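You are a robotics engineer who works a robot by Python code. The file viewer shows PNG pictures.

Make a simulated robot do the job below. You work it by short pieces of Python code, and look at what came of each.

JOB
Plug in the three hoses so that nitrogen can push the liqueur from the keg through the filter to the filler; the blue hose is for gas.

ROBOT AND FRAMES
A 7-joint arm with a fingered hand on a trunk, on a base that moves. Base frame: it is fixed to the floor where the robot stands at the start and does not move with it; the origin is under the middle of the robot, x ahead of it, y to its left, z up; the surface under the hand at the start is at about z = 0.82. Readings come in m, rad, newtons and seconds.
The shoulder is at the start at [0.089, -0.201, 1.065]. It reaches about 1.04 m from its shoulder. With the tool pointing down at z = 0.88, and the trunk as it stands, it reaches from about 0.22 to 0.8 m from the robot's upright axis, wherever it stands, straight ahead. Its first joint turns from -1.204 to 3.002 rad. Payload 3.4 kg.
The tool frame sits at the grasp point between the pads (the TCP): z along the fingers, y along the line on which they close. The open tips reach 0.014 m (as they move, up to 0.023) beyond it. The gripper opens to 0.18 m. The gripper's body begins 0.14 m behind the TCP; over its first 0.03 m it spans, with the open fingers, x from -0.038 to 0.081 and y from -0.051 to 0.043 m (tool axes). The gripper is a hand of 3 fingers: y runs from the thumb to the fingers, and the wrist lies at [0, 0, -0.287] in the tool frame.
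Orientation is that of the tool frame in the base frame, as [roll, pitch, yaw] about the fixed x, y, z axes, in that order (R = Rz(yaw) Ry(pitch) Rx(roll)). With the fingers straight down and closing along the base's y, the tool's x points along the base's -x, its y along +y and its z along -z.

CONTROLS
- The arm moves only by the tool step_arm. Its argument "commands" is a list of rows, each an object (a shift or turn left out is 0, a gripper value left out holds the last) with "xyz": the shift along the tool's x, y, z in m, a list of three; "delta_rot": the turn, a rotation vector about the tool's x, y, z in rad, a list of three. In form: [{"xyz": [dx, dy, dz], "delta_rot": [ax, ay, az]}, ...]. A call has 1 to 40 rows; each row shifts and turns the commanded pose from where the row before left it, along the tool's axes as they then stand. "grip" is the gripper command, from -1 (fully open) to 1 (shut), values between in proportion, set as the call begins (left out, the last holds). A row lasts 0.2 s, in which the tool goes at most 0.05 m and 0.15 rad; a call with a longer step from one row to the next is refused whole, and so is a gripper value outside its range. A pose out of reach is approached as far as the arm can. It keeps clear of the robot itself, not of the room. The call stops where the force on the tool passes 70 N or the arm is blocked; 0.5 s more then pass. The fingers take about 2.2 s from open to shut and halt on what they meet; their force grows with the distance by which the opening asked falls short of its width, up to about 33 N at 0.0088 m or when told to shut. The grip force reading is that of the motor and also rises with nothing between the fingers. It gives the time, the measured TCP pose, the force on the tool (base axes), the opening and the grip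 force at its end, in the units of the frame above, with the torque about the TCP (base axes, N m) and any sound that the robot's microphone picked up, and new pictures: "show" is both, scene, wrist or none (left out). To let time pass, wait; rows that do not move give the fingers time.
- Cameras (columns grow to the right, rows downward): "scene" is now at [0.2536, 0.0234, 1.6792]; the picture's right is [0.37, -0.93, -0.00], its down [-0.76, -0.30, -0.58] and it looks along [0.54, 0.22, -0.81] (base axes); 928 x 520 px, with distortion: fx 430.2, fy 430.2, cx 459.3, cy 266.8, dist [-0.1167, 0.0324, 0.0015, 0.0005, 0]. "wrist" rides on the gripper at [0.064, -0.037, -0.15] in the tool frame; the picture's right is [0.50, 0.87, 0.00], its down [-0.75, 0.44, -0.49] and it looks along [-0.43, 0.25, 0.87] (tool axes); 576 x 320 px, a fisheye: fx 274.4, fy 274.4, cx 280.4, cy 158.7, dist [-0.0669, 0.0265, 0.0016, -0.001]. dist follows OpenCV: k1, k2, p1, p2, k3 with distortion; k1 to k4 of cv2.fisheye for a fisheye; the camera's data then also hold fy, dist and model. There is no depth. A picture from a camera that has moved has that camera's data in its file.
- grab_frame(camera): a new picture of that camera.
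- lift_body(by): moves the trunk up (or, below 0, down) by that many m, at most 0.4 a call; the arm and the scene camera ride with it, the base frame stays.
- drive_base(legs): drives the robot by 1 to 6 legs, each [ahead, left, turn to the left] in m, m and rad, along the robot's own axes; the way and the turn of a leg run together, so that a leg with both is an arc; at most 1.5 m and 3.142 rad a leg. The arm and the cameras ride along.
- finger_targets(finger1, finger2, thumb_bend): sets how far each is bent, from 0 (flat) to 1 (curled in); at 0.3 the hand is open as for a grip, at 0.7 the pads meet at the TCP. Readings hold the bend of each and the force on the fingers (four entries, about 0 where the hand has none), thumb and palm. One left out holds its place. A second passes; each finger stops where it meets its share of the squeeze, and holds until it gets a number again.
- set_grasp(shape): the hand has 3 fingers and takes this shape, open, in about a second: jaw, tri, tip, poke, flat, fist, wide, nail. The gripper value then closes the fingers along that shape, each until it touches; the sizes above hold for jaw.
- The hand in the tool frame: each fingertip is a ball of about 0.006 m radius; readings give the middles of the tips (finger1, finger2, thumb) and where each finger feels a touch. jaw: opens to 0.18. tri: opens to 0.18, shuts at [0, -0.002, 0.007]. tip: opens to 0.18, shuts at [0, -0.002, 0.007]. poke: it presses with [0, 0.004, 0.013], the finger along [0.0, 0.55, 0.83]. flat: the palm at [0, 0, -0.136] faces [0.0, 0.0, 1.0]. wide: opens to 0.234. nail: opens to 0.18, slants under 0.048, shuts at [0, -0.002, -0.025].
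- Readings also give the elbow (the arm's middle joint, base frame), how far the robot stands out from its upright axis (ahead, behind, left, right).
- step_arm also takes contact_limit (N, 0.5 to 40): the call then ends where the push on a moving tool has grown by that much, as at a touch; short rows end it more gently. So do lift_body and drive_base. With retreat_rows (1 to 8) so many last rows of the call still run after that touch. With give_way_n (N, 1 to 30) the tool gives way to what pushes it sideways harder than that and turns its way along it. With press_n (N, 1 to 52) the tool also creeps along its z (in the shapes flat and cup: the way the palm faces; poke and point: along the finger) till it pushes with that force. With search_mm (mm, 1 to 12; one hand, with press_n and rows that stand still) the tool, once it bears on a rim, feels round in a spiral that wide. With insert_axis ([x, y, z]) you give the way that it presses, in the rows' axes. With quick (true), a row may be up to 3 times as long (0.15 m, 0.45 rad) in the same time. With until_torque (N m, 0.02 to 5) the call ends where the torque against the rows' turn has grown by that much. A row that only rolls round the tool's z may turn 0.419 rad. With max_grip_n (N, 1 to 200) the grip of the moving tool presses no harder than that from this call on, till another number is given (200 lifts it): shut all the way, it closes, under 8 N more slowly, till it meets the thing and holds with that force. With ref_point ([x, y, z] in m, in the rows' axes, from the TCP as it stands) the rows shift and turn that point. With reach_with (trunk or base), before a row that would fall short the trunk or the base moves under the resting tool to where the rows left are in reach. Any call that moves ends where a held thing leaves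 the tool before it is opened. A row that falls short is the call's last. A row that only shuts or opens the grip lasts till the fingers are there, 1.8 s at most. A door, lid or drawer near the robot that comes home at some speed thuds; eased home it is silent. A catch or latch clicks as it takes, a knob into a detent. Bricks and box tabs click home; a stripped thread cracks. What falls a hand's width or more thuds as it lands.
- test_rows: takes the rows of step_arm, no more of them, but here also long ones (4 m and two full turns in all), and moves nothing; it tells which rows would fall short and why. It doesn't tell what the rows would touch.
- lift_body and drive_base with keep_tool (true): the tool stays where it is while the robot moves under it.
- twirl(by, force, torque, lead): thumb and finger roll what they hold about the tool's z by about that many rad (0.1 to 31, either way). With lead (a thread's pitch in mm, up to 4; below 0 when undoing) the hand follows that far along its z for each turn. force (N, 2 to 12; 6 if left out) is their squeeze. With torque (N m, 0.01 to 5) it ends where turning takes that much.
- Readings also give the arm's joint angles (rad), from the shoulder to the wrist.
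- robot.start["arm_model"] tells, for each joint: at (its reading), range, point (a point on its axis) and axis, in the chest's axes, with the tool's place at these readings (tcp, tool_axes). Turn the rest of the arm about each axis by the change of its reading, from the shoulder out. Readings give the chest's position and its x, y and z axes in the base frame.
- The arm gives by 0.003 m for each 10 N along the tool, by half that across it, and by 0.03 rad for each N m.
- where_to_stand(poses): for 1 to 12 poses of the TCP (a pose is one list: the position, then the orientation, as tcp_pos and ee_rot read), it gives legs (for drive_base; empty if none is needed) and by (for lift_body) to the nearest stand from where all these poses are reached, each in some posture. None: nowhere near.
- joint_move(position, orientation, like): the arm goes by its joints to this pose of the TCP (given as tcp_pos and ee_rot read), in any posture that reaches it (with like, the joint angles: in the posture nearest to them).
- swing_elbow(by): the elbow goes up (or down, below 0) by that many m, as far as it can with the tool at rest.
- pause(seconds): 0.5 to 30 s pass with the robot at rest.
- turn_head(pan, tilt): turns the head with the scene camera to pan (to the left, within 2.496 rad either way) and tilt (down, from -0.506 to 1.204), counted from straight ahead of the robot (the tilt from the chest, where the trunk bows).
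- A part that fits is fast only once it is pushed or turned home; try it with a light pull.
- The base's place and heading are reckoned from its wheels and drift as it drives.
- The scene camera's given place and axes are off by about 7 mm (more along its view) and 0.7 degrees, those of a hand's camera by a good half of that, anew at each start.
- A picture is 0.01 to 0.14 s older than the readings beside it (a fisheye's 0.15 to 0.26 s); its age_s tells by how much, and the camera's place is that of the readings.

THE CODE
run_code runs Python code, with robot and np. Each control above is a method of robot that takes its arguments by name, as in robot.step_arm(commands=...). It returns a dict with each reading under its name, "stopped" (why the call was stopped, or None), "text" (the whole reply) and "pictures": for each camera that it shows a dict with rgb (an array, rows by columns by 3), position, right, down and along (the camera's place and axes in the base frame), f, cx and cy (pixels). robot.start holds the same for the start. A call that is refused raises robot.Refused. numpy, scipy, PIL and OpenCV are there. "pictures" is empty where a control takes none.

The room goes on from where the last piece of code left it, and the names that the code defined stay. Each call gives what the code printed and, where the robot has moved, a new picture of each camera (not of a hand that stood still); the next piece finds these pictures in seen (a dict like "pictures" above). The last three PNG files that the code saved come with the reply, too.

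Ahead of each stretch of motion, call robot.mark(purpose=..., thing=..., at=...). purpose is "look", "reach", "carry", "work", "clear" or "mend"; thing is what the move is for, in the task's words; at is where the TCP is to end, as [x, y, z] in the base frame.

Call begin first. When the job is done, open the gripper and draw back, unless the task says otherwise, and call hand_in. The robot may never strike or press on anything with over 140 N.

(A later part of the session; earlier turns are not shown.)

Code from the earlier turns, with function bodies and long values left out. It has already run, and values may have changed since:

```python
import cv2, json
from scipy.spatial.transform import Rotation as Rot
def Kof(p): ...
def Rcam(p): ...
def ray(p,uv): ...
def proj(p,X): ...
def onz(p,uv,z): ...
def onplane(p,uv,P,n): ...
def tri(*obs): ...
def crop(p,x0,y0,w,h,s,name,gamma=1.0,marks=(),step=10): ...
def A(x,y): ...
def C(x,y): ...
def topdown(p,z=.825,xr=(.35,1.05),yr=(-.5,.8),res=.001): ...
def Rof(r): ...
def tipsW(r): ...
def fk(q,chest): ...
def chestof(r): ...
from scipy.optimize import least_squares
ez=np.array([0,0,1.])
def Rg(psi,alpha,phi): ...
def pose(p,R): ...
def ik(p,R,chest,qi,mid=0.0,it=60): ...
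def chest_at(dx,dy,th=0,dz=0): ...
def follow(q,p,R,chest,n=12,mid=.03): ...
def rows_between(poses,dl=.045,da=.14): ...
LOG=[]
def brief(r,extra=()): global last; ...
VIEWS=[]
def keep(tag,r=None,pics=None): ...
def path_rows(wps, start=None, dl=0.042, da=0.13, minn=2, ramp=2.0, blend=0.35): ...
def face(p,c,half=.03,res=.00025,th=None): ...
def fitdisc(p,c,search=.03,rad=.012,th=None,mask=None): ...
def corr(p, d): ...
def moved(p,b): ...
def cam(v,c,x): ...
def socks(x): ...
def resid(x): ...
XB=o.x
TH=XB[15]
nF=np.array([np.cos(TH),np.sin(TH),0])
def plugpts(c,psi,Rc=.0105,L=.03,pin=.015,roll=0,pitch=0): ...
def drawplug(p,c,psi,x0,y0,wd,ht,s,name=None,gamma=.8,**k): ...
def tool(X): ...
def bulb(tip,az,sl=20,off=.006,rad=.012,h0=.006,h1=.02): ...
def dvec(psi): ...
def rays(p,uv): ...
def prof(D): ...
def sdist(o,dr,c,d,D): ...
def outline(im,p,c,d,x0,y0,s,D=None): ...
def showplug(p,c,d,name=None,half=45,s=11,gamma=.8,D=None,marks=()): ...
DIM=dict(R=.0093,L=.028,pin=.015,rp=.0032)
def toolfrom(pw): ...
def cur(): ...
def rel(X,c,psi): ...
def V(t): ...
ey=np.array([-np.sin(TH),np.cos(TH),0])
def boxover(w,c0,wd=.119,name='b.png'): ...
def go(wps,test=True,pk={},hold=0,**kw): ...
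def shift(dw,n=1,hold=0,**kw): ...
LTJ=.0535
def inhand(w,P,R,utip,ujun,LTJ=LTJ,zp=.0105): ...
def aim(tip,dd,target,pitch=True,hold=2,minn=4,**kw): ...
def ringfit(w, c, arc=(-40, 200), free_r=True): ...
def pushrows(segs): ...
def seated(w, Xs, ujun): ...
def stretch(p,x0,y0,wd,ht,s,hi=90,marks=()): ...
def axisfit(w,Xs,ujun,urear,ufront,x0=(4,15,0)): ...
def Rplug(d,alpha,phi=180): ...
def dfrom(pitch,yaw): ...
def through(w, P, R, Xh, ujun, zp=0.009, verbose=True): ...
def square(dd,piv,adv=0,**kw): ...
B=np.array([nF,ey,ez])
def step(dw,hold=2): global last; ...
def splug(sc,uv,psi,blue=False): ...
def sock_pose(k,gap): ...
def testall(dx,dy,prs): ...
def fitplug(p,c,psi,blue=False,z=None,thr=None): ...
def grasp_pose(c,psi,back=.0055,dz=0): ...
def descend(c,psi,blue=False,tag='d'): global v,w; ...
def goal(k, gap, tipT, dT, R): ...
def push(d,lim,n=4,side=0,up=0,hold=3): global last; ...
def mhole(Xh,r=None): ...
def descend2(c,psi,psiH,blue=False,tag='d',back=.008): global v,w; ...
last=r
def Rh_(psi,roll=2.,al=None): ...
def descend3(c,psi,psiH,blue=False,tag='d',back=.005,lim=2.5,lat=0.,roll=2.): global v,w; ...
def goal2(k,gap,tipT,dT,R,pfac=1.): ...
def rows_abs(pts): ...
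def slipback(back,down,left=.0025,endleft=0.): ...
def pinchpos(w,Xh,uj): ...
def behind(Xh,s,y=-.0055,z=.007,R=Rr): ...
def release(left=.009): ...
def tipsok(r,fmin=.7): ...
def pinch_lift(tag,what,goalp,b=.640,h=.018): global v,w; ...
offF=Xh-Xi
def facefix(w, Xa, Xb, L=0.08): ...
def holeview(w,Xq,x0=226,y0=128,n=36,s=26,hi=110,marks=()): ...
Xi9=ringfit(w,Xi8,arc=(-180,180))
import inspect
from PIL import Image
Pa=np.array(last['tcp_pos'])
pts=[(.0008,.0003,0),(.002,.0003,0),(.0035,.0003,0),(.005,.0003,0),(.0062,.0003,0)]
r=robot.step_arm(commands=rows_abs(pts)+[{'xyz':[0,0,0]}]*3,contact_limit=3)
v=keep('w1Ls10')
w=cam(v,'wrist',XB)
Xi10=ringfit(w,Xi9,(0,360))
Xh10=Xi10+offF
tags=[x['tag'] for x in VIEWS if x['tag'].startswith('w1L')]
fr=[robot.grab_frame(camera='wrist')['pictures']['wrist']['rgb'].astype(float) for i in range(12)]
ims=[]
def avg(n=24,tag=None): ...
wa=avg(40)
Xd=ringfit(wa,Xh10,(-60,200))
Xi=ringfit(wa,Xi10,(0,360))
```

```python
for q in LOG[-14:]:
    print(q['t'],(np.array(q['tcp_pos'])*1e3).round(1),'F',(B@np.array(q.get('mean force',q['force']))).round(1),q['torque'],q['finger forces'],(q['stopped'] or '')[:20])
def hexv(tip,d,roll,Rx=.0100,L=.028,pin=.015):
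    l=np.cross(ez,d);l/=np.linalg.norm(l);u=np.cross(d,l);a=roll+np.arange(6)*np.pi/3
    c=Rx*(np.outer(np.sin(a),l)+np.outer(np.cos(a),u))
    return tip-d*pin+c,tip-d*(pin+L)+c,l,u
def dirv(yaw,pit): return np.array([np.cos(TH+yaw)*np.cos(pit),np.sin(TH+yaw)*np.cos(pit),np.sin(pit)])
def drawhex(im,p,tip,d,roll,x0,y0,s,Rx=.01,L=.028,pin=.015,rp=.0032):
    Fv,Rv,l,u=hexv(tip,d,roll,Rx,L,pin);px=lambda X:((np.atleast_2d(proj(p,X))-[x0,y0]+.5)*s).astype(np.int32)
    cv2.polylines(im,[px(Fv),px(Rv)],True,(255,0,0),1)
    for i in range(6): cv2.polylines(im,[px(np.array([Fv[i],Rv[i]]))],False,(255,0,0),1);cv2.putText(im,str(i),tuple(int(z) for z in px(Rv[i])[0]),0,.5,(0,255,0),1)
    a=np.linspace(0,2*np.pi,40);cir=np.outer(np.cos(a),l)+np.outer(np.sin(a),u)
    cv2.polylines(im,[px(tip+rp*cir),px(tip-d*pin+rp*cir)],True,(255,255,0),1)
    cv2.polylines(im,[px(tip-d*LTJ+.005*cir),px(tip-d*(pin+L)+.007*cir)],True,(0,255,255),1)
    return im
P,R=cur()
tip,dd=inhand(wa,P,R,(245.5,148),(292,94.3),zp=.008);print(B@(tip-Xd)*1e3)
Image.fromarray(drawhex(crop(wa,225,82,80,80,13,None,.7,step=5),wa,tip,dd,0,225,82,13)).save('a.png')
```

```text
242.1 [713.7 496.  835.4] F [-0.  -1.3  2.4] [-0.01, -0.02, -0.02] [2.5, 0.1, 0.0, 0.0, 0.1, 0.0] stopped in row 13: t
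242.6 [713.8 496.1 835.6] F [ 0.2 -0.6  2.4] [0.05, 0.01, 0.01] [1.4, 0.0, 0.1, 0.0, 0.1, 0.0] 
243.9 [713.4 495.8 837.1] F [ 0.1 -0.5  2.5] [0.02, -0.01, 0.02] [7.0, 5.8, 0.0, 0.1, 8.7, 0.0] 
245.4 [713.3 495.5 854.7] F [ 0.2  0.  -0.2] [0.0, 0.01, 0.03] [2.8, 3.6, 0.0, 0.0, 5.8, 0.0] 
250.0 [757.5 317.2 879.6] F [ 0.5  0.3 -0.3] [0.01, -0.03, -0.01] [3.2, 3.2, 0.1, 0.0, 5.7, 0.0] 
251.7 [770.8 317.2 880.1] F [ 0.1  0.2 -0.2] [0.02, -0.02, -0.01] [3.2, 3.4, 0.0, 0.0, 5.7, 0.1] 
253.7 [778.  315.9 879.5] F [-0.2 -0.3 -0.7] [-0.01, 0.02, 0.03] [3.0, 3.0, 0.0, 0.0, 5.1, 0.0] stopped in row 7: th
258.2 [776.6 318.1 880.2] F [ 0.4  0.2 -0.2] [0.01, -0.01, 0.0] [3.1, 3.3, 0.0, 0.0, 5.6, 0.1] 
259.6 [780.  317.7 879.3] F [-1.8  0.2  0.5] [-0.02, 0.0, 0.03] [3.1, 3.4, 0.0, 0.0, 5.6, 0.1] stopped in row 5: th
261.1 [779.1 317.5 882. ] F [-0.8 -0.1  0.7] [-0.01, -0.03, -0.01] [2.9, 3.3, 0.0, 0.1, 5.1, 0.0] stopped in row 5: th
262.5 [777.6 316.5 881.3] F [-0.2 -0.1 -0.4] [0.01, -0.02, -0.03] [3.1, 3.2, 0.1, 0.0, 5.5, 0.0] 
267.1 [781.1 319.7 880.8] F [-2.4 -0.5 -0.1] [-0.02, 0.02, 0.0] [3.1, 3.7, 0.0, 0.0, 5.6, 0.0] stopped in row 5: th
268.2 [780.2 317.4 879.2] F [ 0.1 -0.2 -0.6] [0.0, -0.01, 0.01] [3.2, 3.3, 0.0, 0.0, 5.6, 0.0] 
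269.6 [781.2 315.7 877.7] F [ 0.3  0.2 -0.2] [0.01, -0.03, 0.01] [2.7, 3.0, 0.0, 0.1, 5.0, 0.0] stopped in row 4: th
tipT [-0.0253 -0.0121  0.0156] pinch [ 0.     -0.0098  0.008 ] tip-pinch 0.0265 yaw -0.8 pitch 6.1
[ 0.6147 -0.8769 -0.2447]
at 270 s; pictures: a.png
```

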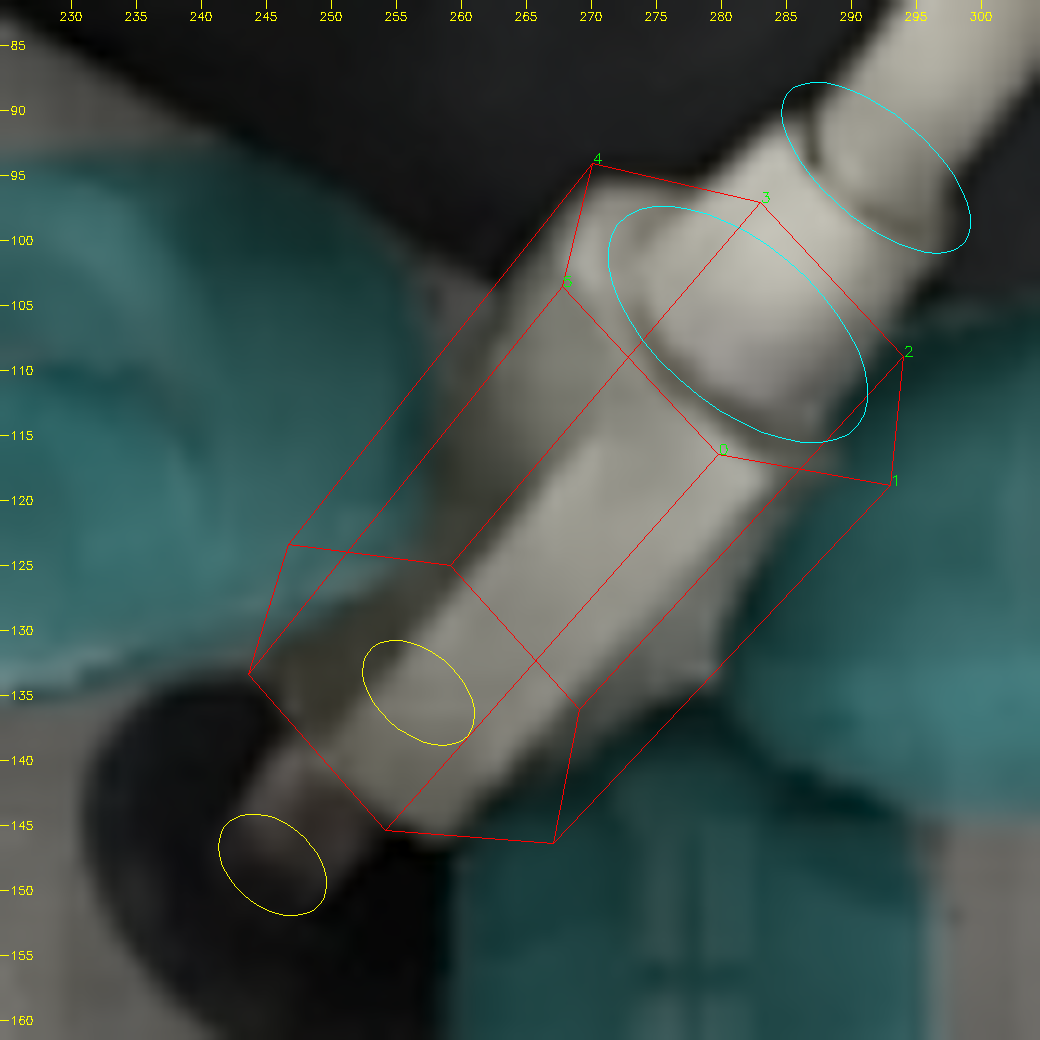

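```python
def polyv(tip,d,roll,Rx=.0097,L=.028,pin=.015,n=8):
    l=np.cross(ez,d);l/=np.linalg.norm(l);u=np.cross(d,l);a=roll+np.arange(n)*2*np.pi/n
    c=Rx*(np.outer(np.sin(a),l)+np.outer(np.cos(a),u))
    return tip-d*pin+c,tip-d*(pin+L)+c,l,u
def drawpoly(im,p,tip,d,roll,x0,y0,s,Rx=.0097,L=.028,pin=.015,rp=.0032,n=8):
    Fv,Rv,l,u=polyv(tip,d,roll,Rx,L,pin,n);px=lambda X:((np.atleast_2d(proj(p,X))-[x0,y0]+.5)*s).astype(np.int32)
    cv2.polylines(im,[px(Fv),px(Rv)],True,(255,0,0),1)
    for i in range(n): cv2.polylines(im,[px(np.array([Fv[i],Rv[i]]))],False,(255,0,0),1);cv2.putText(im,str(i),tuple(int(z) for z in px(Rv[i])[0]),0,.5,(0,255,0),1)
    a=np.linspace(0,2*np.pi,40);cir=np.outer(np.cos(a),l)+np.outer(np.sin(a),u)
    cv2.polylines(im,[px(tip+rp*cir),px(tip-d*pin+rp*cir)],True,(255,255,0),1)
    cv2.polylines(im,[px(tip-d*LTJ+.0045*cir),px(tip-d*(pin+L)+.0065*cir)],True,(0,255,255),1)
    return im
def ld(a,b,q):
    t=(b-a)/np.linalg.norm(b-a);return (q[0]-a[0])*t[1]-(q[1]-a[1])*t[0]
def fit8(x,Rx):
    tp=Xd+B.T@x[:3]*1e-3;d=dirv(np.radians(x[3]),np.radians(x[4]));Fv,Rv,l,u=polyv(tp,d,np.radians(x[5]),Rx)
    f=proj(wa,Fv);r_=proj(wa,Rv)
    res=[*(r_[0]-[283.8,118.3]),*(f[0]-[258.3,146.8]),ld(f[7],r_[7],(269.8,115.5)),ld(f[7],r_[7],(252,136.8)),ld(f[0],r_[0],(271.3,131.8)),ld(f[7],f[0],(254,144.2)),
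         ld(f[6],f[7],(246.3,135.3)),*(.5*(r_[6]-[267.3,101.5])),ld(r_[5],r_[4],(273,95.3))*.5,*(.6*(proj(wa,tp-d*LTJ)-[292,94.3])),
         ld(proj(wa,tp),proj(wa,tp-d*.01),(246.5,146.9))*1.5]
    a=(tp-P)@R;b=(tp-d*LTJ-P)@R;m=b+(a-b)*(0-b[0])/(a[0]-b[0]);res.append((m[2]-.008)*1e3*.3);res.append((x[0]-.3)*.8)
    return res
for Rx in(.009,.0095,.010):
    o=least_squares(fit8,[0,-1,0,0,5,15],args=(Rx,));print(Rx,o.x.round(2),o.cost,o.fun.round(1))
o=least_squares(fit8,[0,-1,0,0,5,15],args=(.0095,));x=o.x
tip=Xd+B.T@x[:3]*1e-3;dd=dirv(np.radians(x[3]),np.radians(x[4]));print(proj(wa,tip))
Image.fromarray(drawpoly(crop(wa,225,82,80,80,13,None,.7,step=5),wa,tip,dd,np.radians(x[5]),225,82,13,Rx=.0095)).save('a.png')
```

```text
0.009 [ 0.2  -0.99  0.45 -0.46  5.64 18.25] 0.4450411246136282 [-0.1 -0.3 -0.2 -0.4  0.2  0.   0.  -0.2  0.3  0.3  0.2  0.3 -0.2  0.2  0.2 -0.3 -0.1]
0.0095 [ 0.42 -0.8  -0.2  -0.45  5.5  17.65] 0.27971948110042716 [ 0.1  0.1  0.1 -0.2 -0.2 -0.3  0.4 -0.2  0.4  0.1 -0.1 -0.1 -0.1  0.1  0.1 -0.1  0.1]
0.01 [ 0.67 -0.6  -0.86 -0.44  5.41 17.06] 1.0797649098204312 [ 0.3  0.4  0.3  0.  -0.5 -0.6  0.7 -0.2  0.4 -0.2 -0.4 -0.5 -0.   0.   0.1  0.1  0.3]
[245.7132 147.9547]
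at 270 s; pictures: a.png
```

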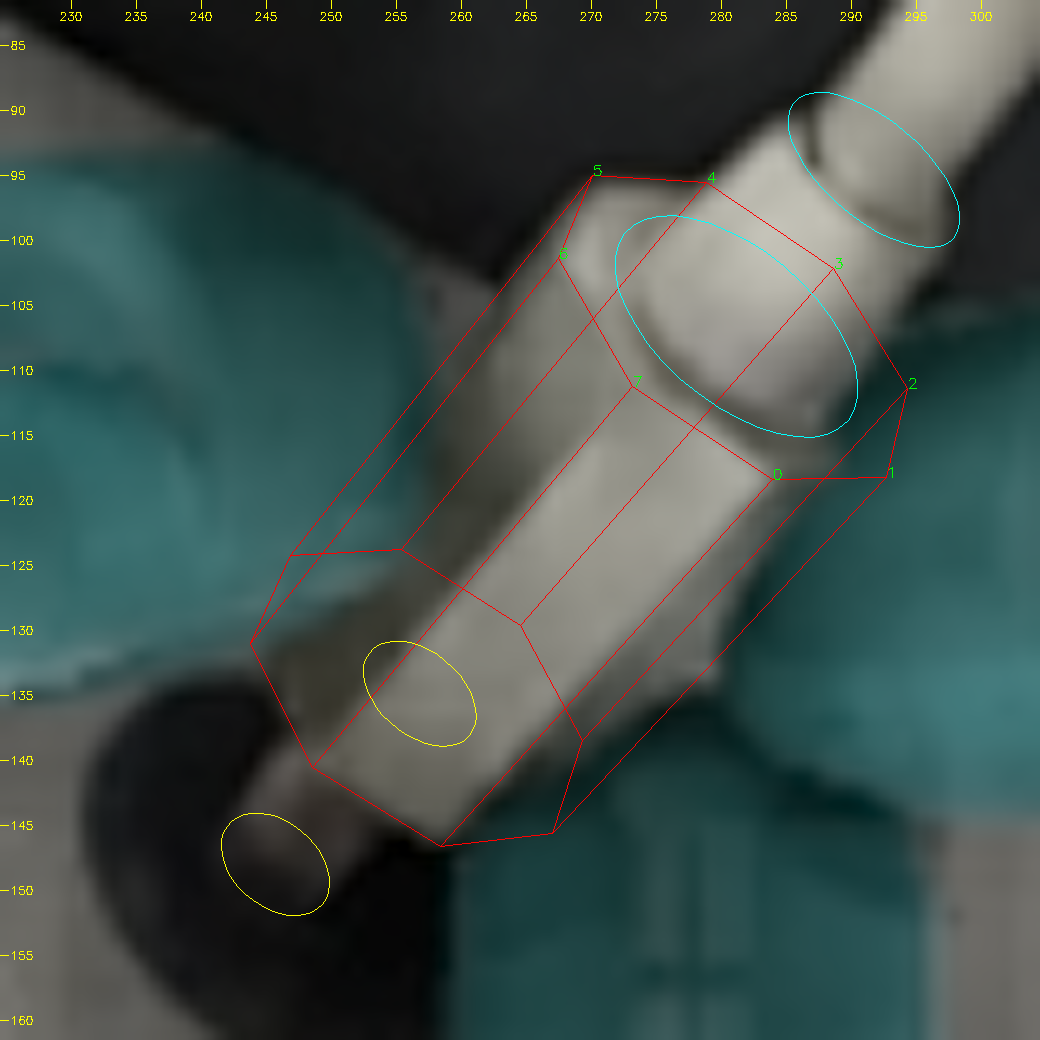

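```python
Pa=np.array(last['tcp_pos'])
def nudge(pts,hold=3,**kw):
    r=robot.step_arm(commands=rows_abs(pts)+[{'xyz':[0,0,0]}]*hold,**kw)
    global last;last=r;LOG.append(r)
    print('pos',(B@(np.array(r['tcp_pos'])-Pa)*1e3).round(1),'F',(B@np.array(r.get('mean force',r['force']))).round(1),'T',r['torque'],'ff',r['finger forces'],'tips',(np.array(r['fingertips'])*1e3).round(1).tolist(),r['stopped'],r.get('heard'))
    return r
r=nudge([(0,.0009,0),(.0006,.0009,0),(.0013,.0009,0)])
keep('w1Ls11');wa=avg(24)
Xd=ringfit(wa,Xd,(-60,200));Xd=ringfit(wa,Xd,(-60,200));Xi=ringfit(wa,Xd-offF,(0,360));print(Xd-Xi)
Image.fromarray(holeview(wa,Xd,228,130,36,26,hi=70)).save('a.png')
Image.fromarray(crop(wa,225,82,80,80,13,None,.7,step=5)).save('b.png')
```

```text
pos [1.8 2.3 0.9] F [-0.3  0.3 -0.4] T [0.03, 0.02, -0.01] ff [2.9, 3.0, 0.0, 0.0, 5.0, 0.1] tips [[4.8, 3.9, 5.8], [-7.1, 3.6, 6.7], [-0.3, -21.3, 8.4]] None None
ring [ 0.4401  1.2228 11.2743] 44 inl 24 px [245.1499 146.9932]
ring [-0.2279 -0.0401 11.4193] 42 inl 22 px [245.4574 147.1047]
ring [ 0.6594 -0.835  11.9856] 60 inl 48 px [335.1865 193.4181]
[ 0.0021 -0.0795  0.0009]
at 271 s; pictures: scene, wrist, a.png, b.png
```

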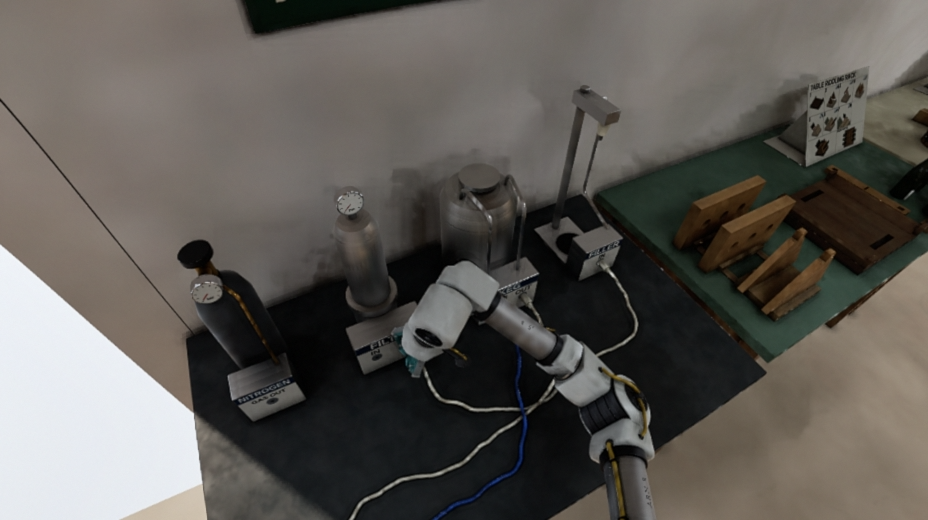

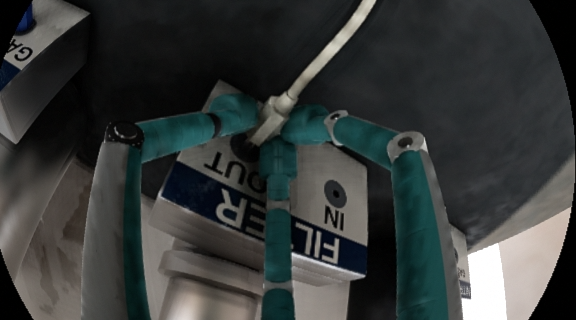

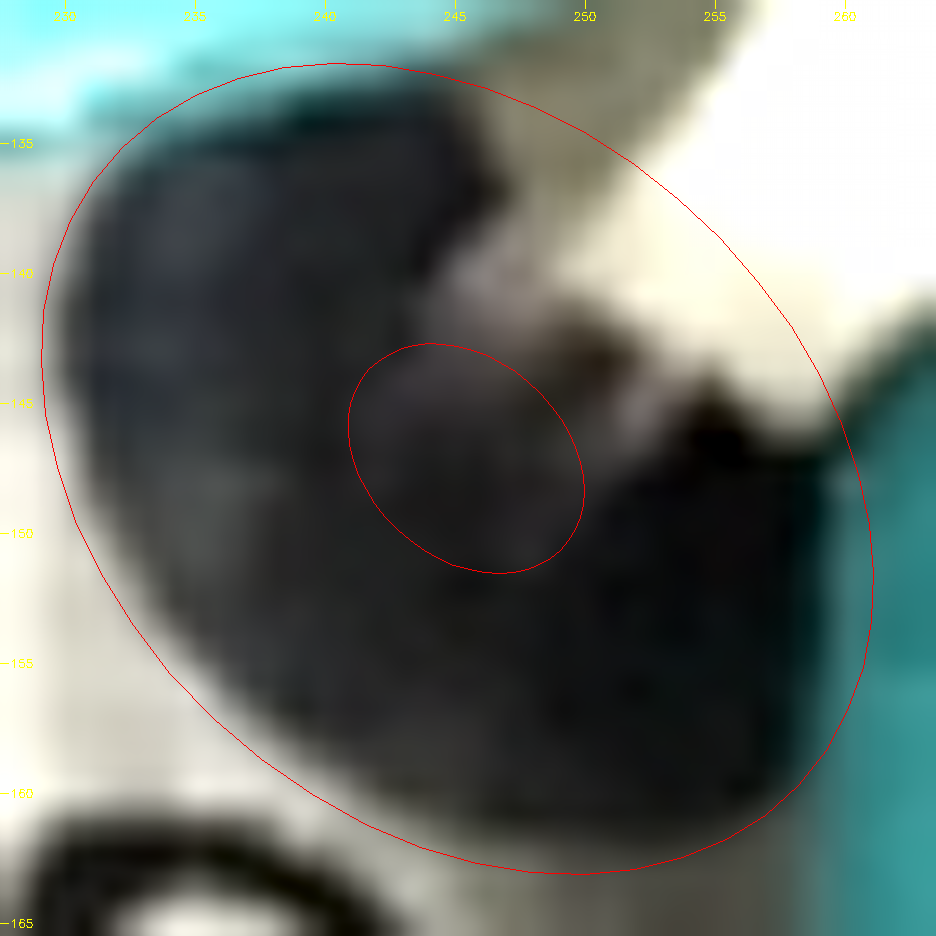

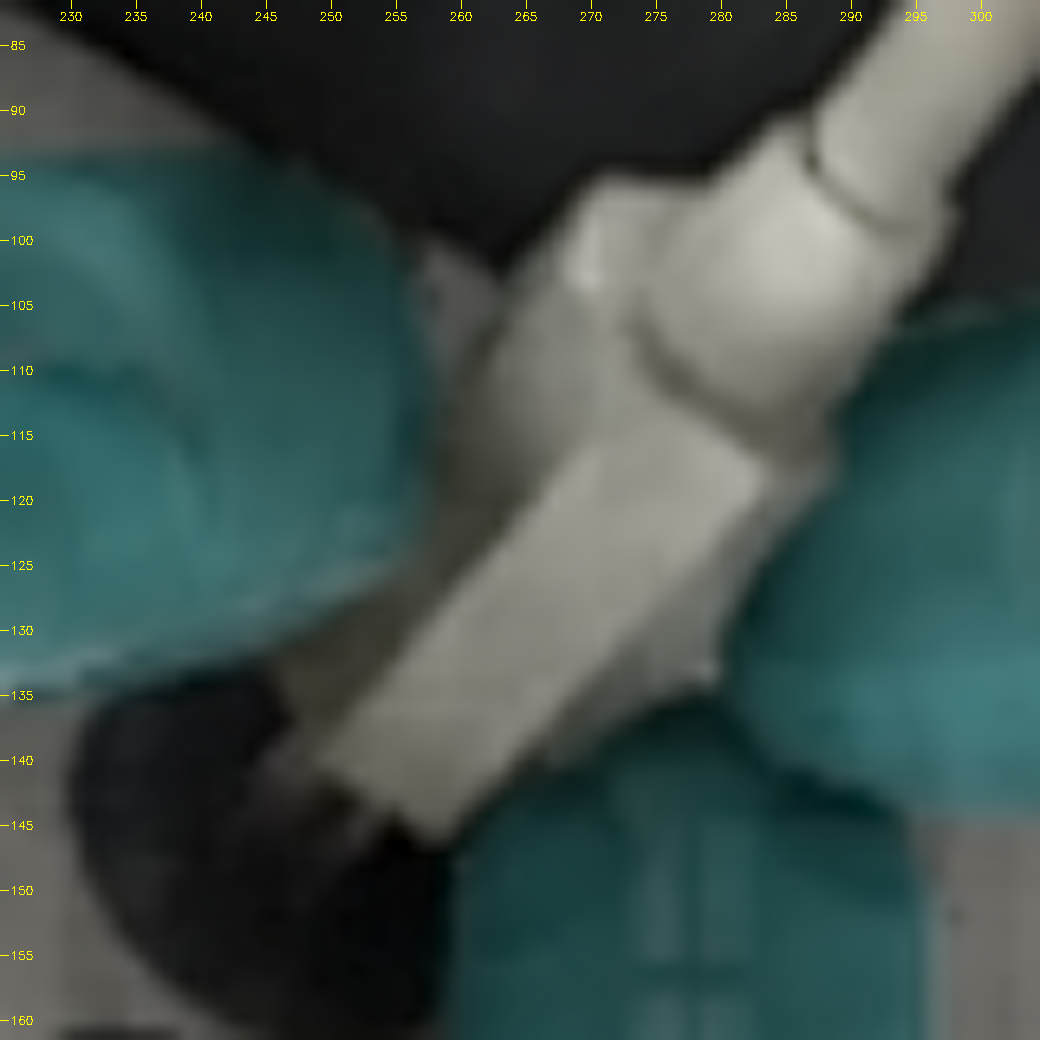

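```python
r=nudge([(.0007,0,-.0001),(.0014,0,-.0002),(.002,0,-.0002)])
keep('w1Ls12');wa=avg(16)
Xi=ringfit(wa,Xi,(0,360));Xd=Xi+np.array([.0021,-.0795,.0002]);print(proj(wa,Xd))
Image.fromarray(holeview(wa,Xd,228,130,36,26,hi=70)).save('a.png')
Image.fromarray(crop(wa,225,82,80,80,13,None,.7,step=5)).save('b.png')
```

```text
pos [1.7 3.  0.1] F [ 0.1  0.2 -0.5] T [-0.01, 0.02, -0.01] ff [2.9, 3.0, 0.0, 0.0, 4.8, 0.0] tips [[4.8, 3.9, 5.8], [-7.1, 3.6, 6.7], [-0.3, -21.3, 8.4]] None None
ring [-1.7003  1.299  12.0261] 60 inl 48 px [336.7485 193.2497]
[247.289  146.1124]
at 272 s; pictures: scene, wrist, a.png, b.png
```

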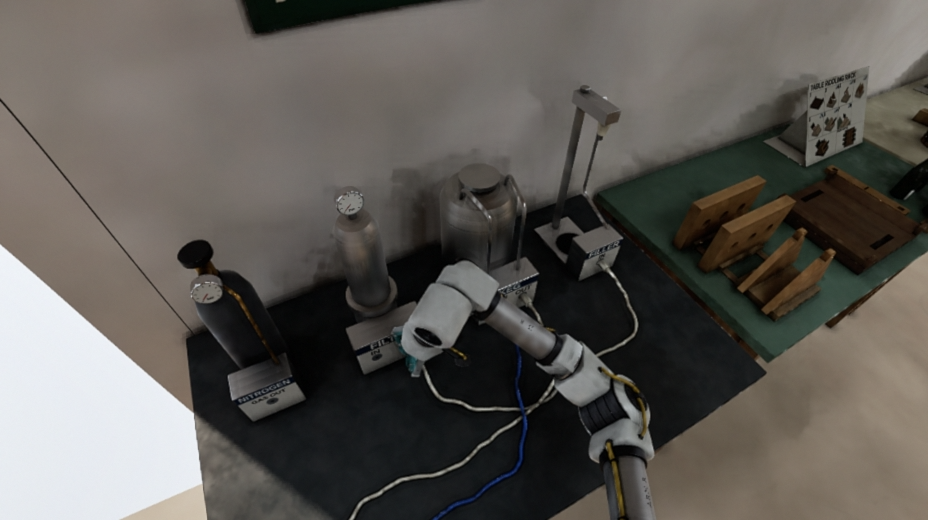

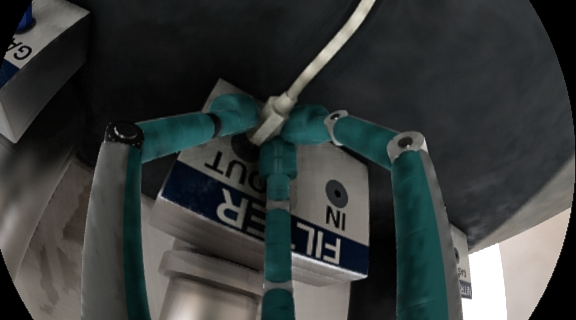

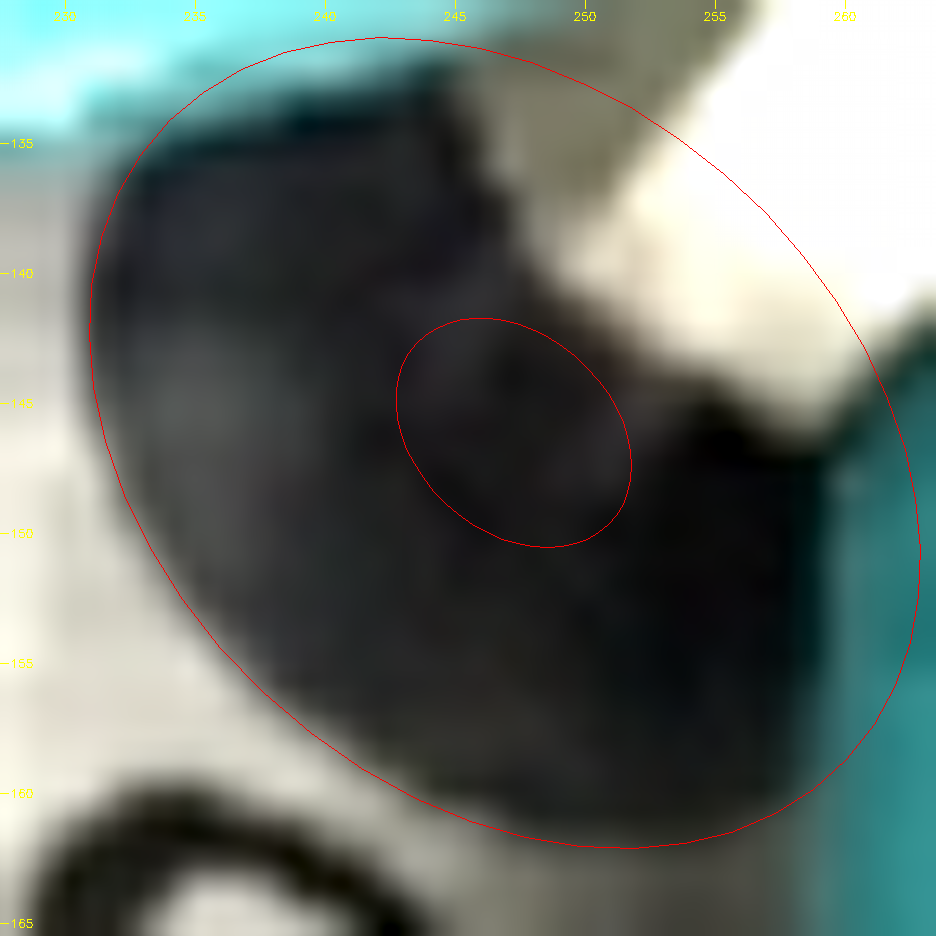

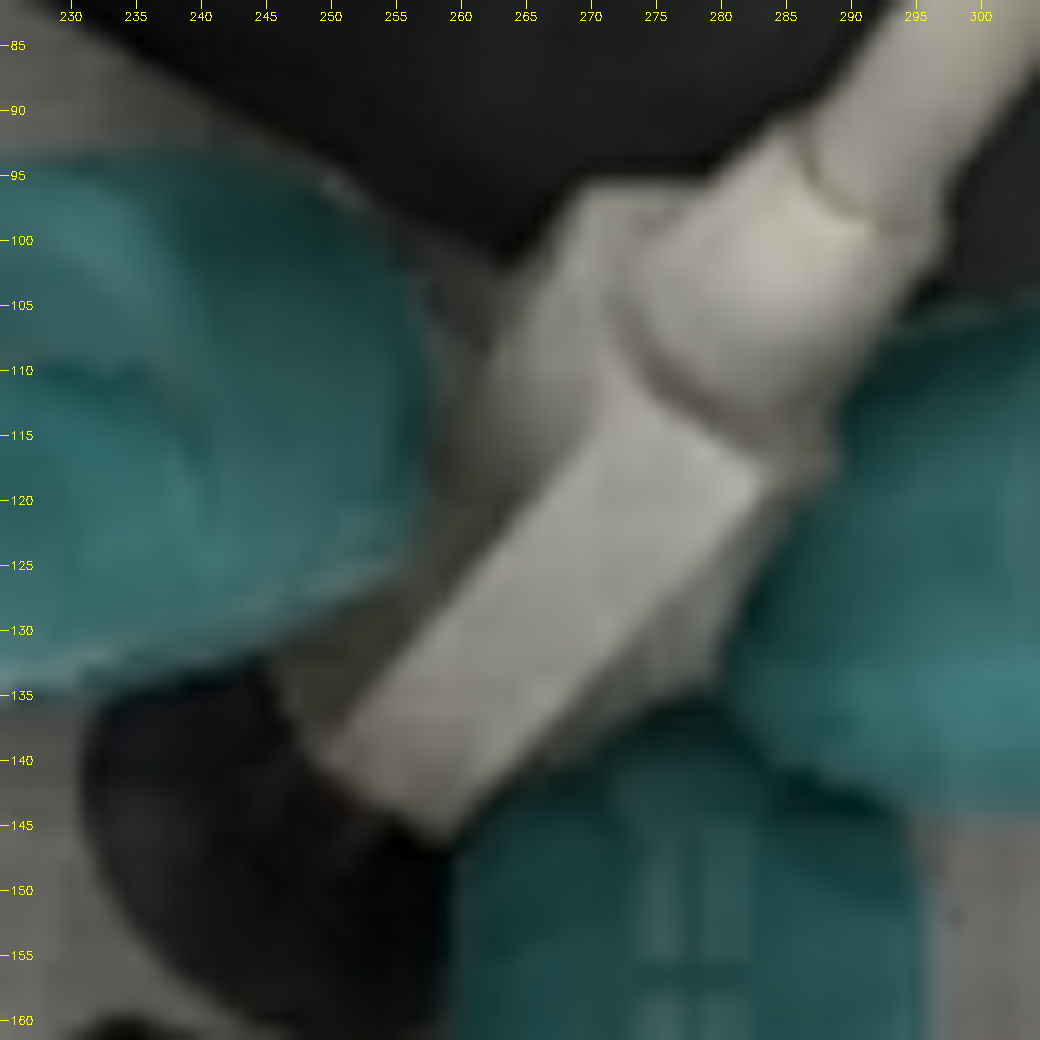

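```python
r=nudge([(.001*i,0,.00004*i) for i in range(1,7)],contact_limit=2.5)
keep('w1Ls13');wa=avg(16)
Xi=ringfit(wa,Xi,(0,360));Xd=Xi+np.array([.0021,-.0795,.0002]);print(proj(wa,Xd),Xd)
P,R=cur();print('TCP-face',B@(Xd-P)*1e3)
Image.fromarray(crop(wa,225,82,80,80,13,None,.7,step=5,marks=[proj(wa,Xd)])).save('b.png')
```

```text
pos [6.5 0.9 0.9] F [-1.4  0.2 -0.8] T [0.01, 0.01, -0.02] ff [2.8, 2.9, 0.0, 0.1, 4.7, 0.0] tips [[4.8, 3.9, 5.8], [-5.9, 3.0, 7.3], [-0.3, -21.3, 8.4]] stopped in row 6: the force on the tool changed by as much as was asked; the commanded pose now lies on the row's line, as far along as the tool got None
ring [-0.4394 -0.858  12.0203] 60 inl 45 px [339.0648 192.0722]
[249.1104 144.367 ] [0.8124 0.3103 0.8729]
TCP-face [25.1088 -9.2995 -4.8568]
at 274 s; pictures: scene, wrist, b.png
```

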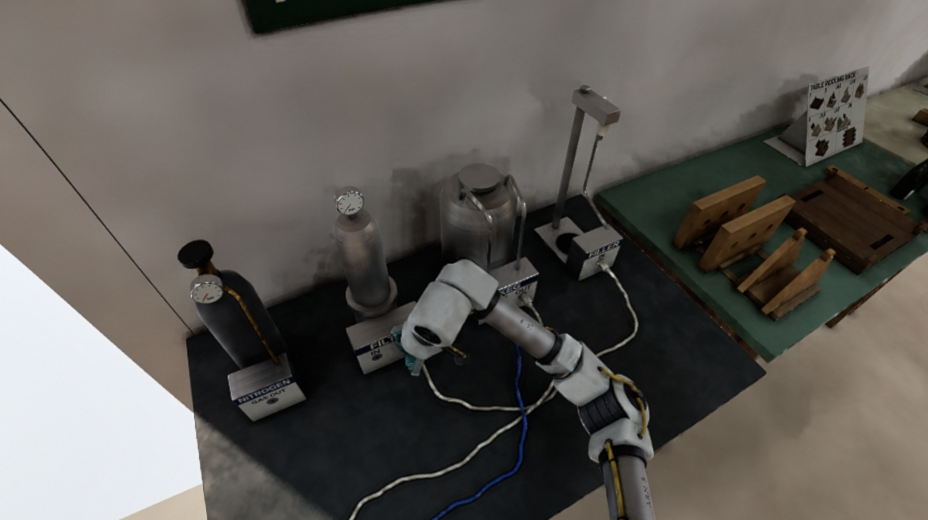

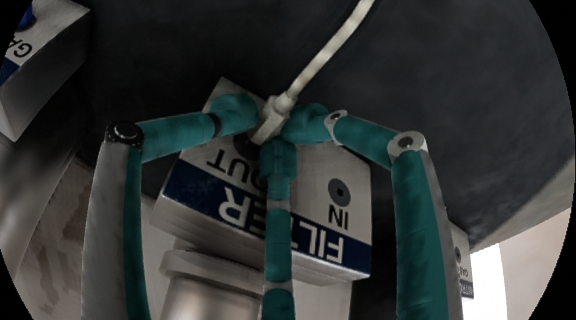

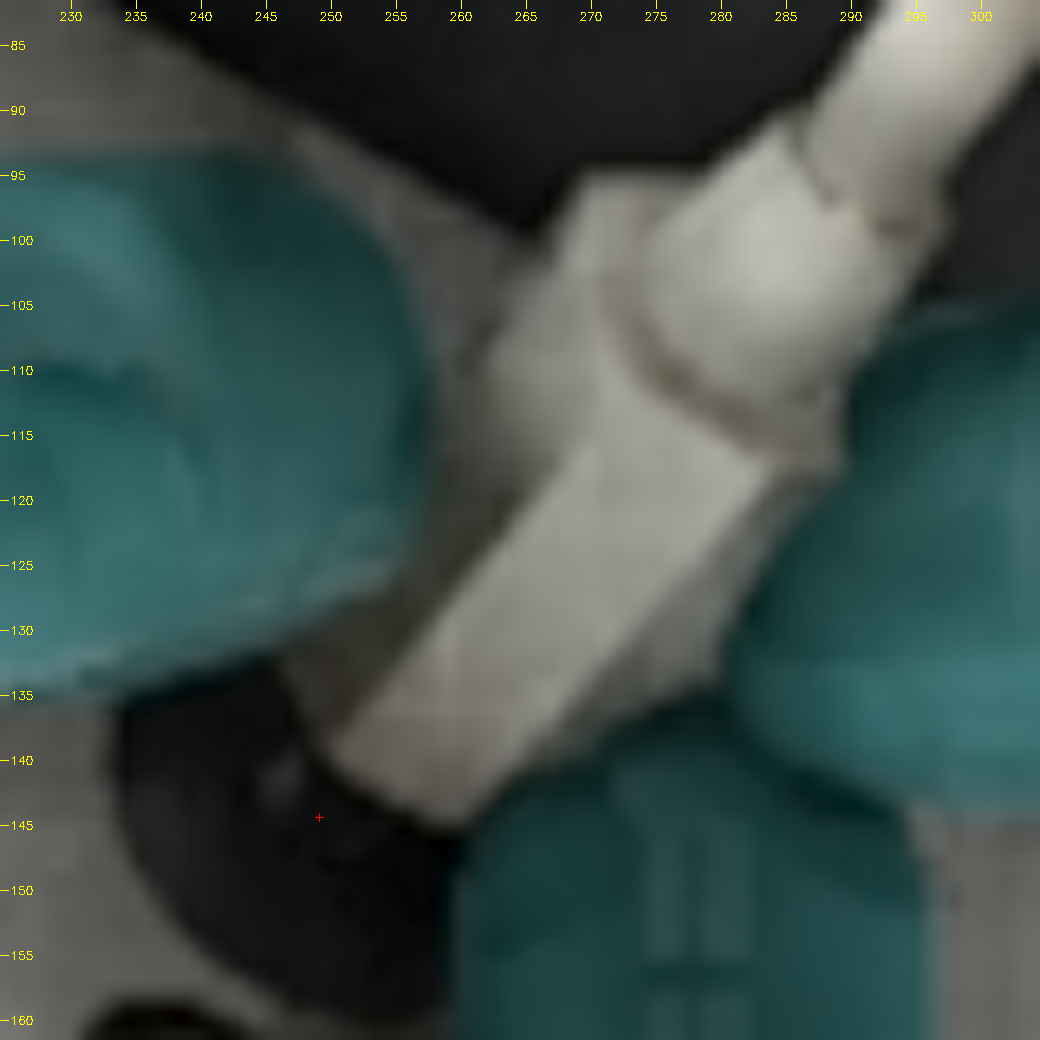

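```python
P,R=cur()
Rn=Rot.from_rotvec(ey*np.radians(-7)).as_matrix()@R
piv=P+R@np.array([0,-.0098,.008]);pn=piv-nF*.012-ez*.0015
Pn=pn-Rn@np.array([0,-.0098,.007])
robot.mark(purpose="reach",thing="white hose plug in FILTER OUT",at=[float(x) for x in Pn])
r=robot.finger_targets(thumb_bend=.60);brief(r)
wps=[(P+ey*.0028-nF*.0005,R),(Pn+ey*.0028,Rn),(Pn+ey*.0012,Rn)]
r=go(wps,pk=dict(dl=.004,da=.04,ramp=1),hold=3)
if r and r['stopped'] and 'left the tool' in r['stopped']:
    r=go(wps,pk=dict(dl=.004,da=.04,ramp=1),hold=3)
keep('w1Ls14');wa=avg(16)
Xi=ringfit(wa,Xi,(0,360));Xi=ringfit(wa,Xi,(0,360));Xd=Xi+np.array([.0021,-.0795,.0002]);print(proj(wa,Xd),Xd)
P,R=cur();print('TCP-face',B@(Xd-P)*1e3)
Image.fromarray(crop(wa,215,85,90,90,11,None,.7,step=5,marks=[proj(wa,Xd)])).save('b.png')
```

```text
{'stopped': None, 't': 275.3, 'tcp_pos': [0.7879, 0.3167, 0.8787], 'ee_rot': [3.09, 0.4, -3.055], 'force': [0.2, 0.4, 0.2], 'torque': [-0.04, -0.01, 0.0], 'finger_gap': 0.0193, 'gripper_force': 0.1, 'bend': [0.7, 0.69, 0.59], 'finger forces': [0.0, 0.0, 0.1, 0.0, 0.0, 0.1], 'fingertips': [[0.004, 0.0046, 0.0055], [-0.0069, 0.0039, 0.0082], [-0.0002, -0.0299, 0.0074]], 'joint angles': [1.428, 0.642, -0.756, 1.611, -2.107, 1.785, 2.142]}
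  + mean force [-0.56, 0.85, -0.07]
{'stopped': None, 't': 277.2, 'tcp_pos': [0.7726, 0.3198, 0.8759], 'ee_rot': [3.094, 0.518, -3.05], 'force': [0.6, 0.9, 0.4], 'torque': [0.03, 0.0, 0.02], 'finger_gap': 0.0184, 'gripper_force': 0.0, 'bend': [0.7, 0.7, 0.6], 'finger forces': [0.0, 0.0, 0.0, 0.0, 0.0, 0.0], 'fingertips': [[0.0056, 0.0033, 0.0068], [-0.0061, 0.0028, 0.0078], [0.0, -0.0289, 0.007]], 'joint angles': [1.361, 0.705, -0.74, 1.778, -2.15, 1.714, 2.208]}
  + mean force [-0.07, 0.38, -0.03]
  + joints allow a turn about the tool's z of [1.047, -5.411]
rows 6 err mm [-1.9819 -0.1127  0.9959] deg [0.1705 0.3098 0.0842]
ring [-0.9443  0.6285 11.9675] 60 inl 46 px [327.0352 194.1539]
ring [ 0.0063  0.02   11.9857] 60 inl 41 px [327.026  194.1729]
[239.3666 149.2238] [0.8124 0.3113 0.8736]
TCP-face [ 37.4855 -11.369   -2.7003]
at 277 s; pictures: scene, wrist, b.png
```

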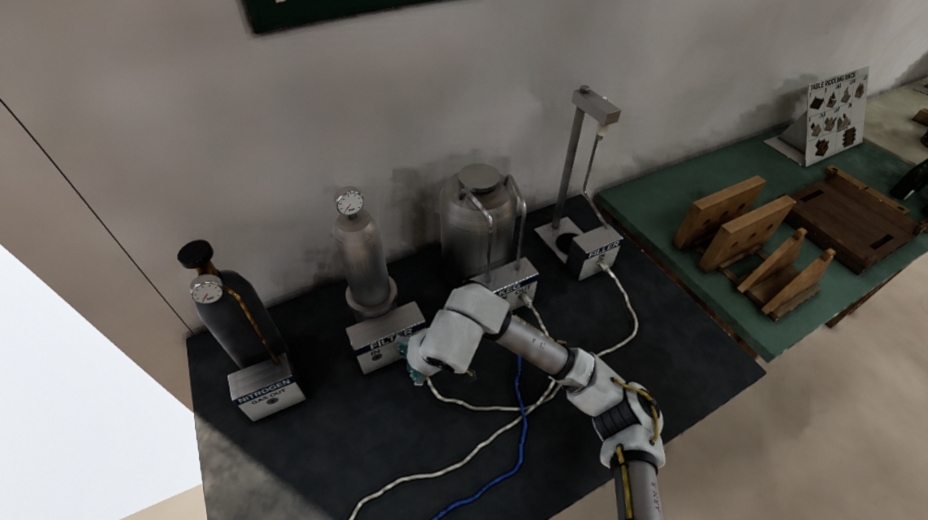

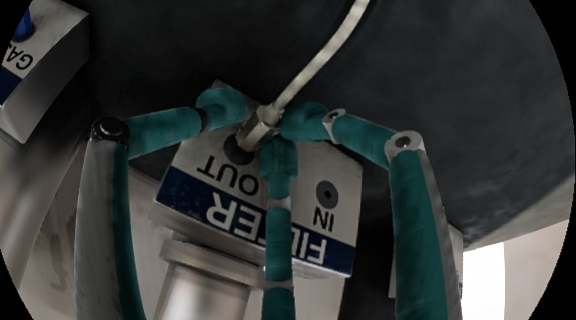

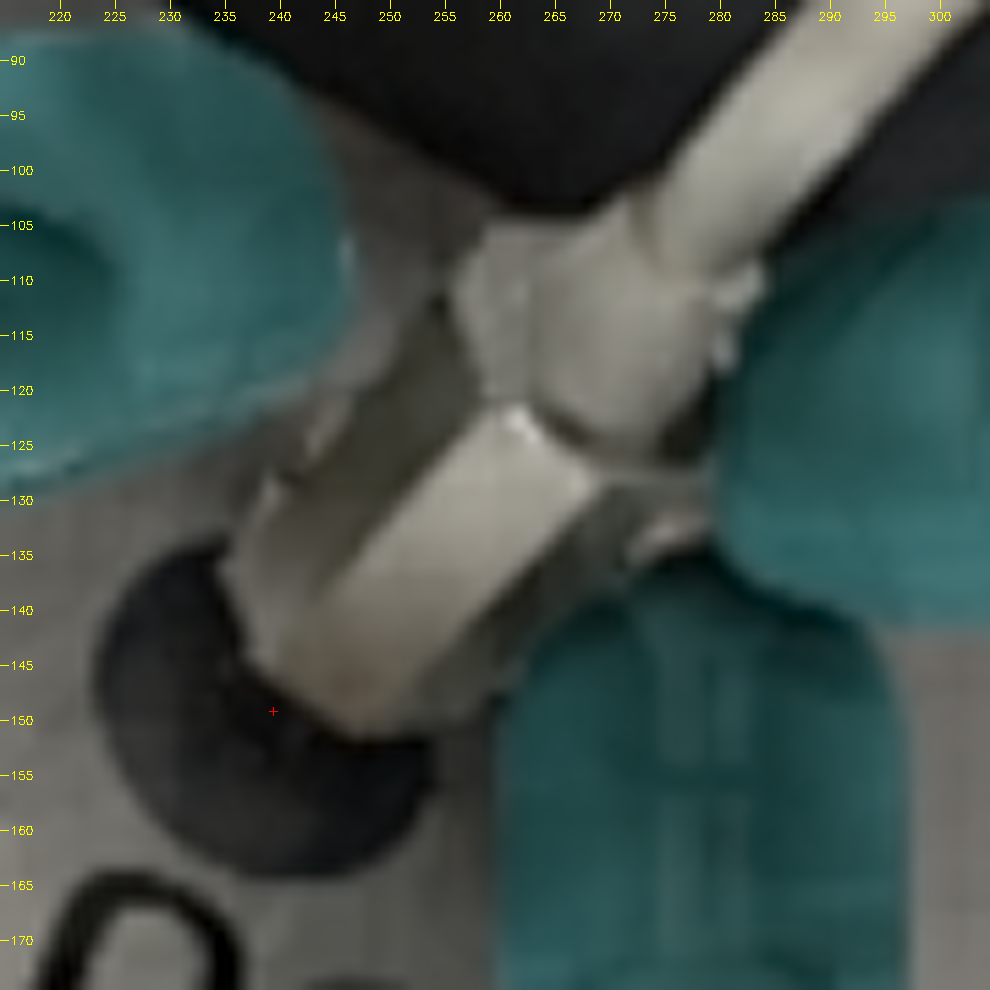

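```python
def fitin(wa,Xd,rear,front,jun=None,roll0=15,x0=215,y0=85):
    # plug whose axis passes through the hole: depth, yaw, pitch, roll (+ small image offset)
    def mod(x):
        d=dirv(np.radians(x[1]),np.radians(x[2]));tp=Xd+d*x[0]*1e-3+ey*x[4]*1e-3+ez*x[5]*1e-3;return tp,d
    def f(x):
        tp,d=mod(x);Fv,Rv,l,u=polyv(tp,d,np.radians(x[3]),.0095);fr=proj(wa,Fv);r_=proj(wa,Rv);res=[x[4]*1.5,x[5]*1.5]
        for i,q in rear.items(): res+=list(r_[i]-q)
        for i,q in front.items(): res+=list(fr[i]-q)
        if jun is not None: res+=list(.6*(proj(wa,tp-d*LTJ)-jun))
        return res
    o=least_squares(f,[6,0,3,roll0,0,0]);x=o.x;tp,d=mod(x)
    P,R=cur();a=(tp-P)@R;b=(tp-d*LTJ-P)@R;m=b+(a-b)*(0-b[0])/(a[0]-b[0])
    print('depth,yaw,pitch,roll,dy,dz',x.round(1),'cost',round(o.cost,2),'axis at x=0',(m*1e3).round(1),'behind centre %.1f'%(np.linalg.norm(a-m)*1e3-29))
    Image.fromarray(drawpoly(crop(wa,x0,y0,90,90,11,None,.7,step=5),wa,tp,d,np.radians(x[3]),x0,y0,11,Rx=.0095)).save('a.png')
    return tp,d,m
tp,dd,m=fitin(wa,Xd,{0:(269,128.7),7:(259,121.5),6:(255.5,111.5),5:(259,104.5)},{0:(248,151.8),7:(238,145.7),6:(234.5,136)},(278,106.5))
```

```text
depth,yaw,pitch,roll,dy,dz [ 2.2  0.2  5.5 14.1  0.1 -0.1] cost 0.92 axis at x=0 [  0.  -12.    6.4] behind centre 6.7
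at 277 s; pictures: a.png
```

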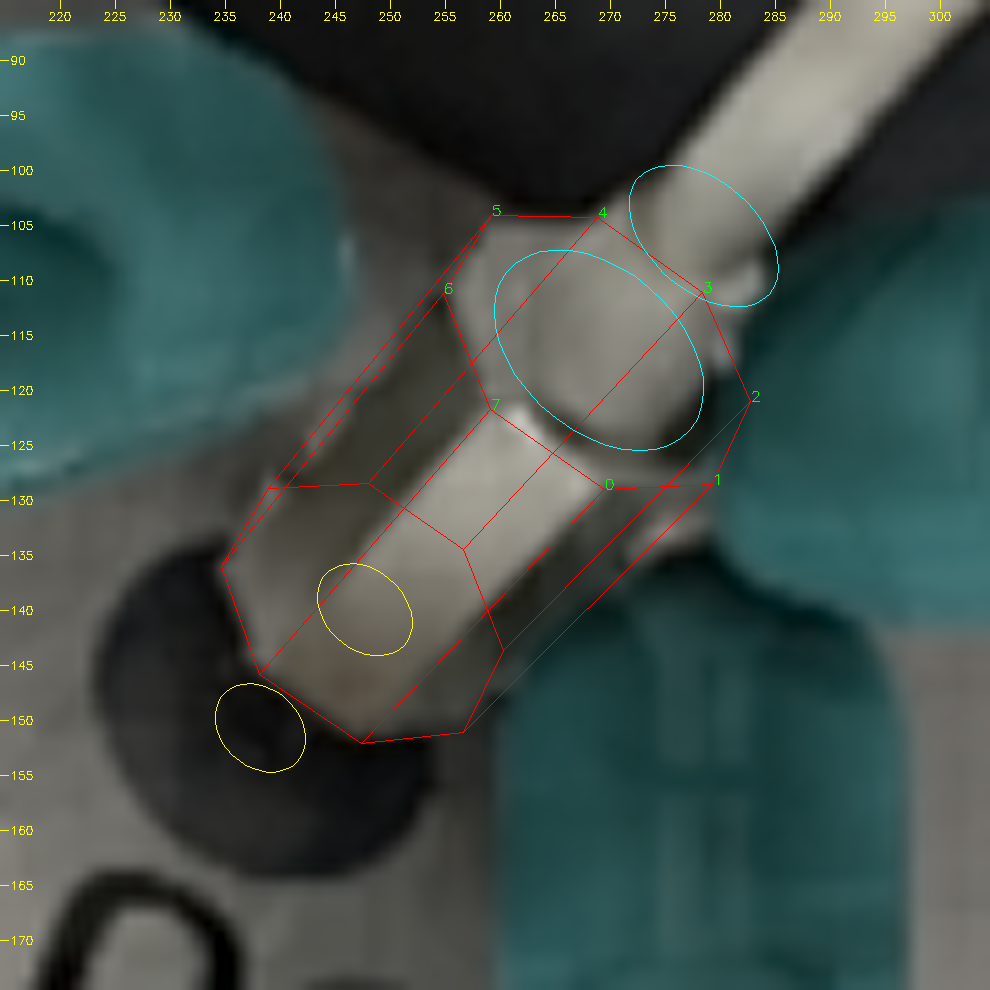

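```python
Pa=np.array(last['tcp_pos'])
r=nudge([(-.0013,-.0008,0),(-.0026,-.002,-.0001)],hold=1)
r=robot.finger_targets(thumb_bend=.645);brief(r)
robot.mark(purpose="work",thing="white hose plug into FILTER OUT",at=[float(x) for x in Pa+nF*.011])
if tipsok(r,.3):
    r=nudge([(.0013*i,0,min(.0025,.0005*i)) for i in range(1,8)],contact_limit=3.2)
keep('w1Ls15');wa=avg(16)
Xi=ringfit(wa,Xi,(0,360));Xi=ringfit(wa,Xi,(0,360));Xd=Xi+np.array([.0021,-.0795,.0002]);print(proj(wa,Xd),Xd)
P,R=cur();print('TCP-face',B@(Xd-P)*1e3)
Image.fromarray(crop(wa,215,85,90,90,11,None,.7,step=5,marks=[proj(wa,Xd)])).save('b.png')
```

```text
pos [ 0.4 -2.4 -1.3] F [0.1 0.3 0.8] T [0.0, 0.01, -0.01] ff [0.9, 0.0, 0.1, 0.0, 0.0, 0.0] tips [[5.6, 3.3, 6.8], [-6.1, 2.8, 7.8], [0.0, -28.9, 7.0]] None None
{'stopped': None, 't': 279.4, 'tcp_pos': [0.7724, 0.3163, 0.8735], 'ee_rot': [3.098, 0.516, -3.051], 'force': [-1.9, -1.6, 0.4], 'torque': [-0.03, -0.03, -0.07], 'finger_gap': 0.0071, 'gripper_force': 5.5, 'bend': [0.69, 0.69, 0.66], 'finger forces': [1.3, 3.3, 0.0, 0.0, 6.9, 0.1], 'fingertips': [[0.007, 0.0042, 0.0061], [-0.0059, 0.0061, 0.0076], [0.0, -0.0175, 0.0079]], 'joint angles': [1.358, 0.714, -0.737, 1.784, -2.149, 1.714, 2.208]}
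  + mean force [-0.87, 0.01, 0.14]
  + touch [[0.0021, 0.0029, 0.0089], [-0.0048, 0.0033, 0.0084], [0.0, -0.0138, 0.0097]]
pos [-0.2 -2.3  1. ] F [-1.8 -0.8  0.2] T [-0.03, -0.02, -0.03] ff [1.7, 3.8, 0.0, 0.0, 6.2, 0.0] tips [[8.3, 3.0, 6.8], [-6.2, 5.9, 6.4], [0.6, -16.9, 6.9]] stopped in row 3: the force on the tool changed by as much as was asked; the commanded pose now lies on the row's line, as far along as the tool got None
ring [ 2.6317 -1.0369 11.979 ] 60 inl 47 px [328.3786 195.4117]
ring [ 0.0052 -0.0691 11.9552] 60 inl 47 px [328.3853 195.3345]
[241.9308 150.9573] [0.8124 0.3086 0.8725]
TCP-face [39.0266 -8.9163 -3.3232]
at 281 s; pictures: scene, wrist, b.png
```

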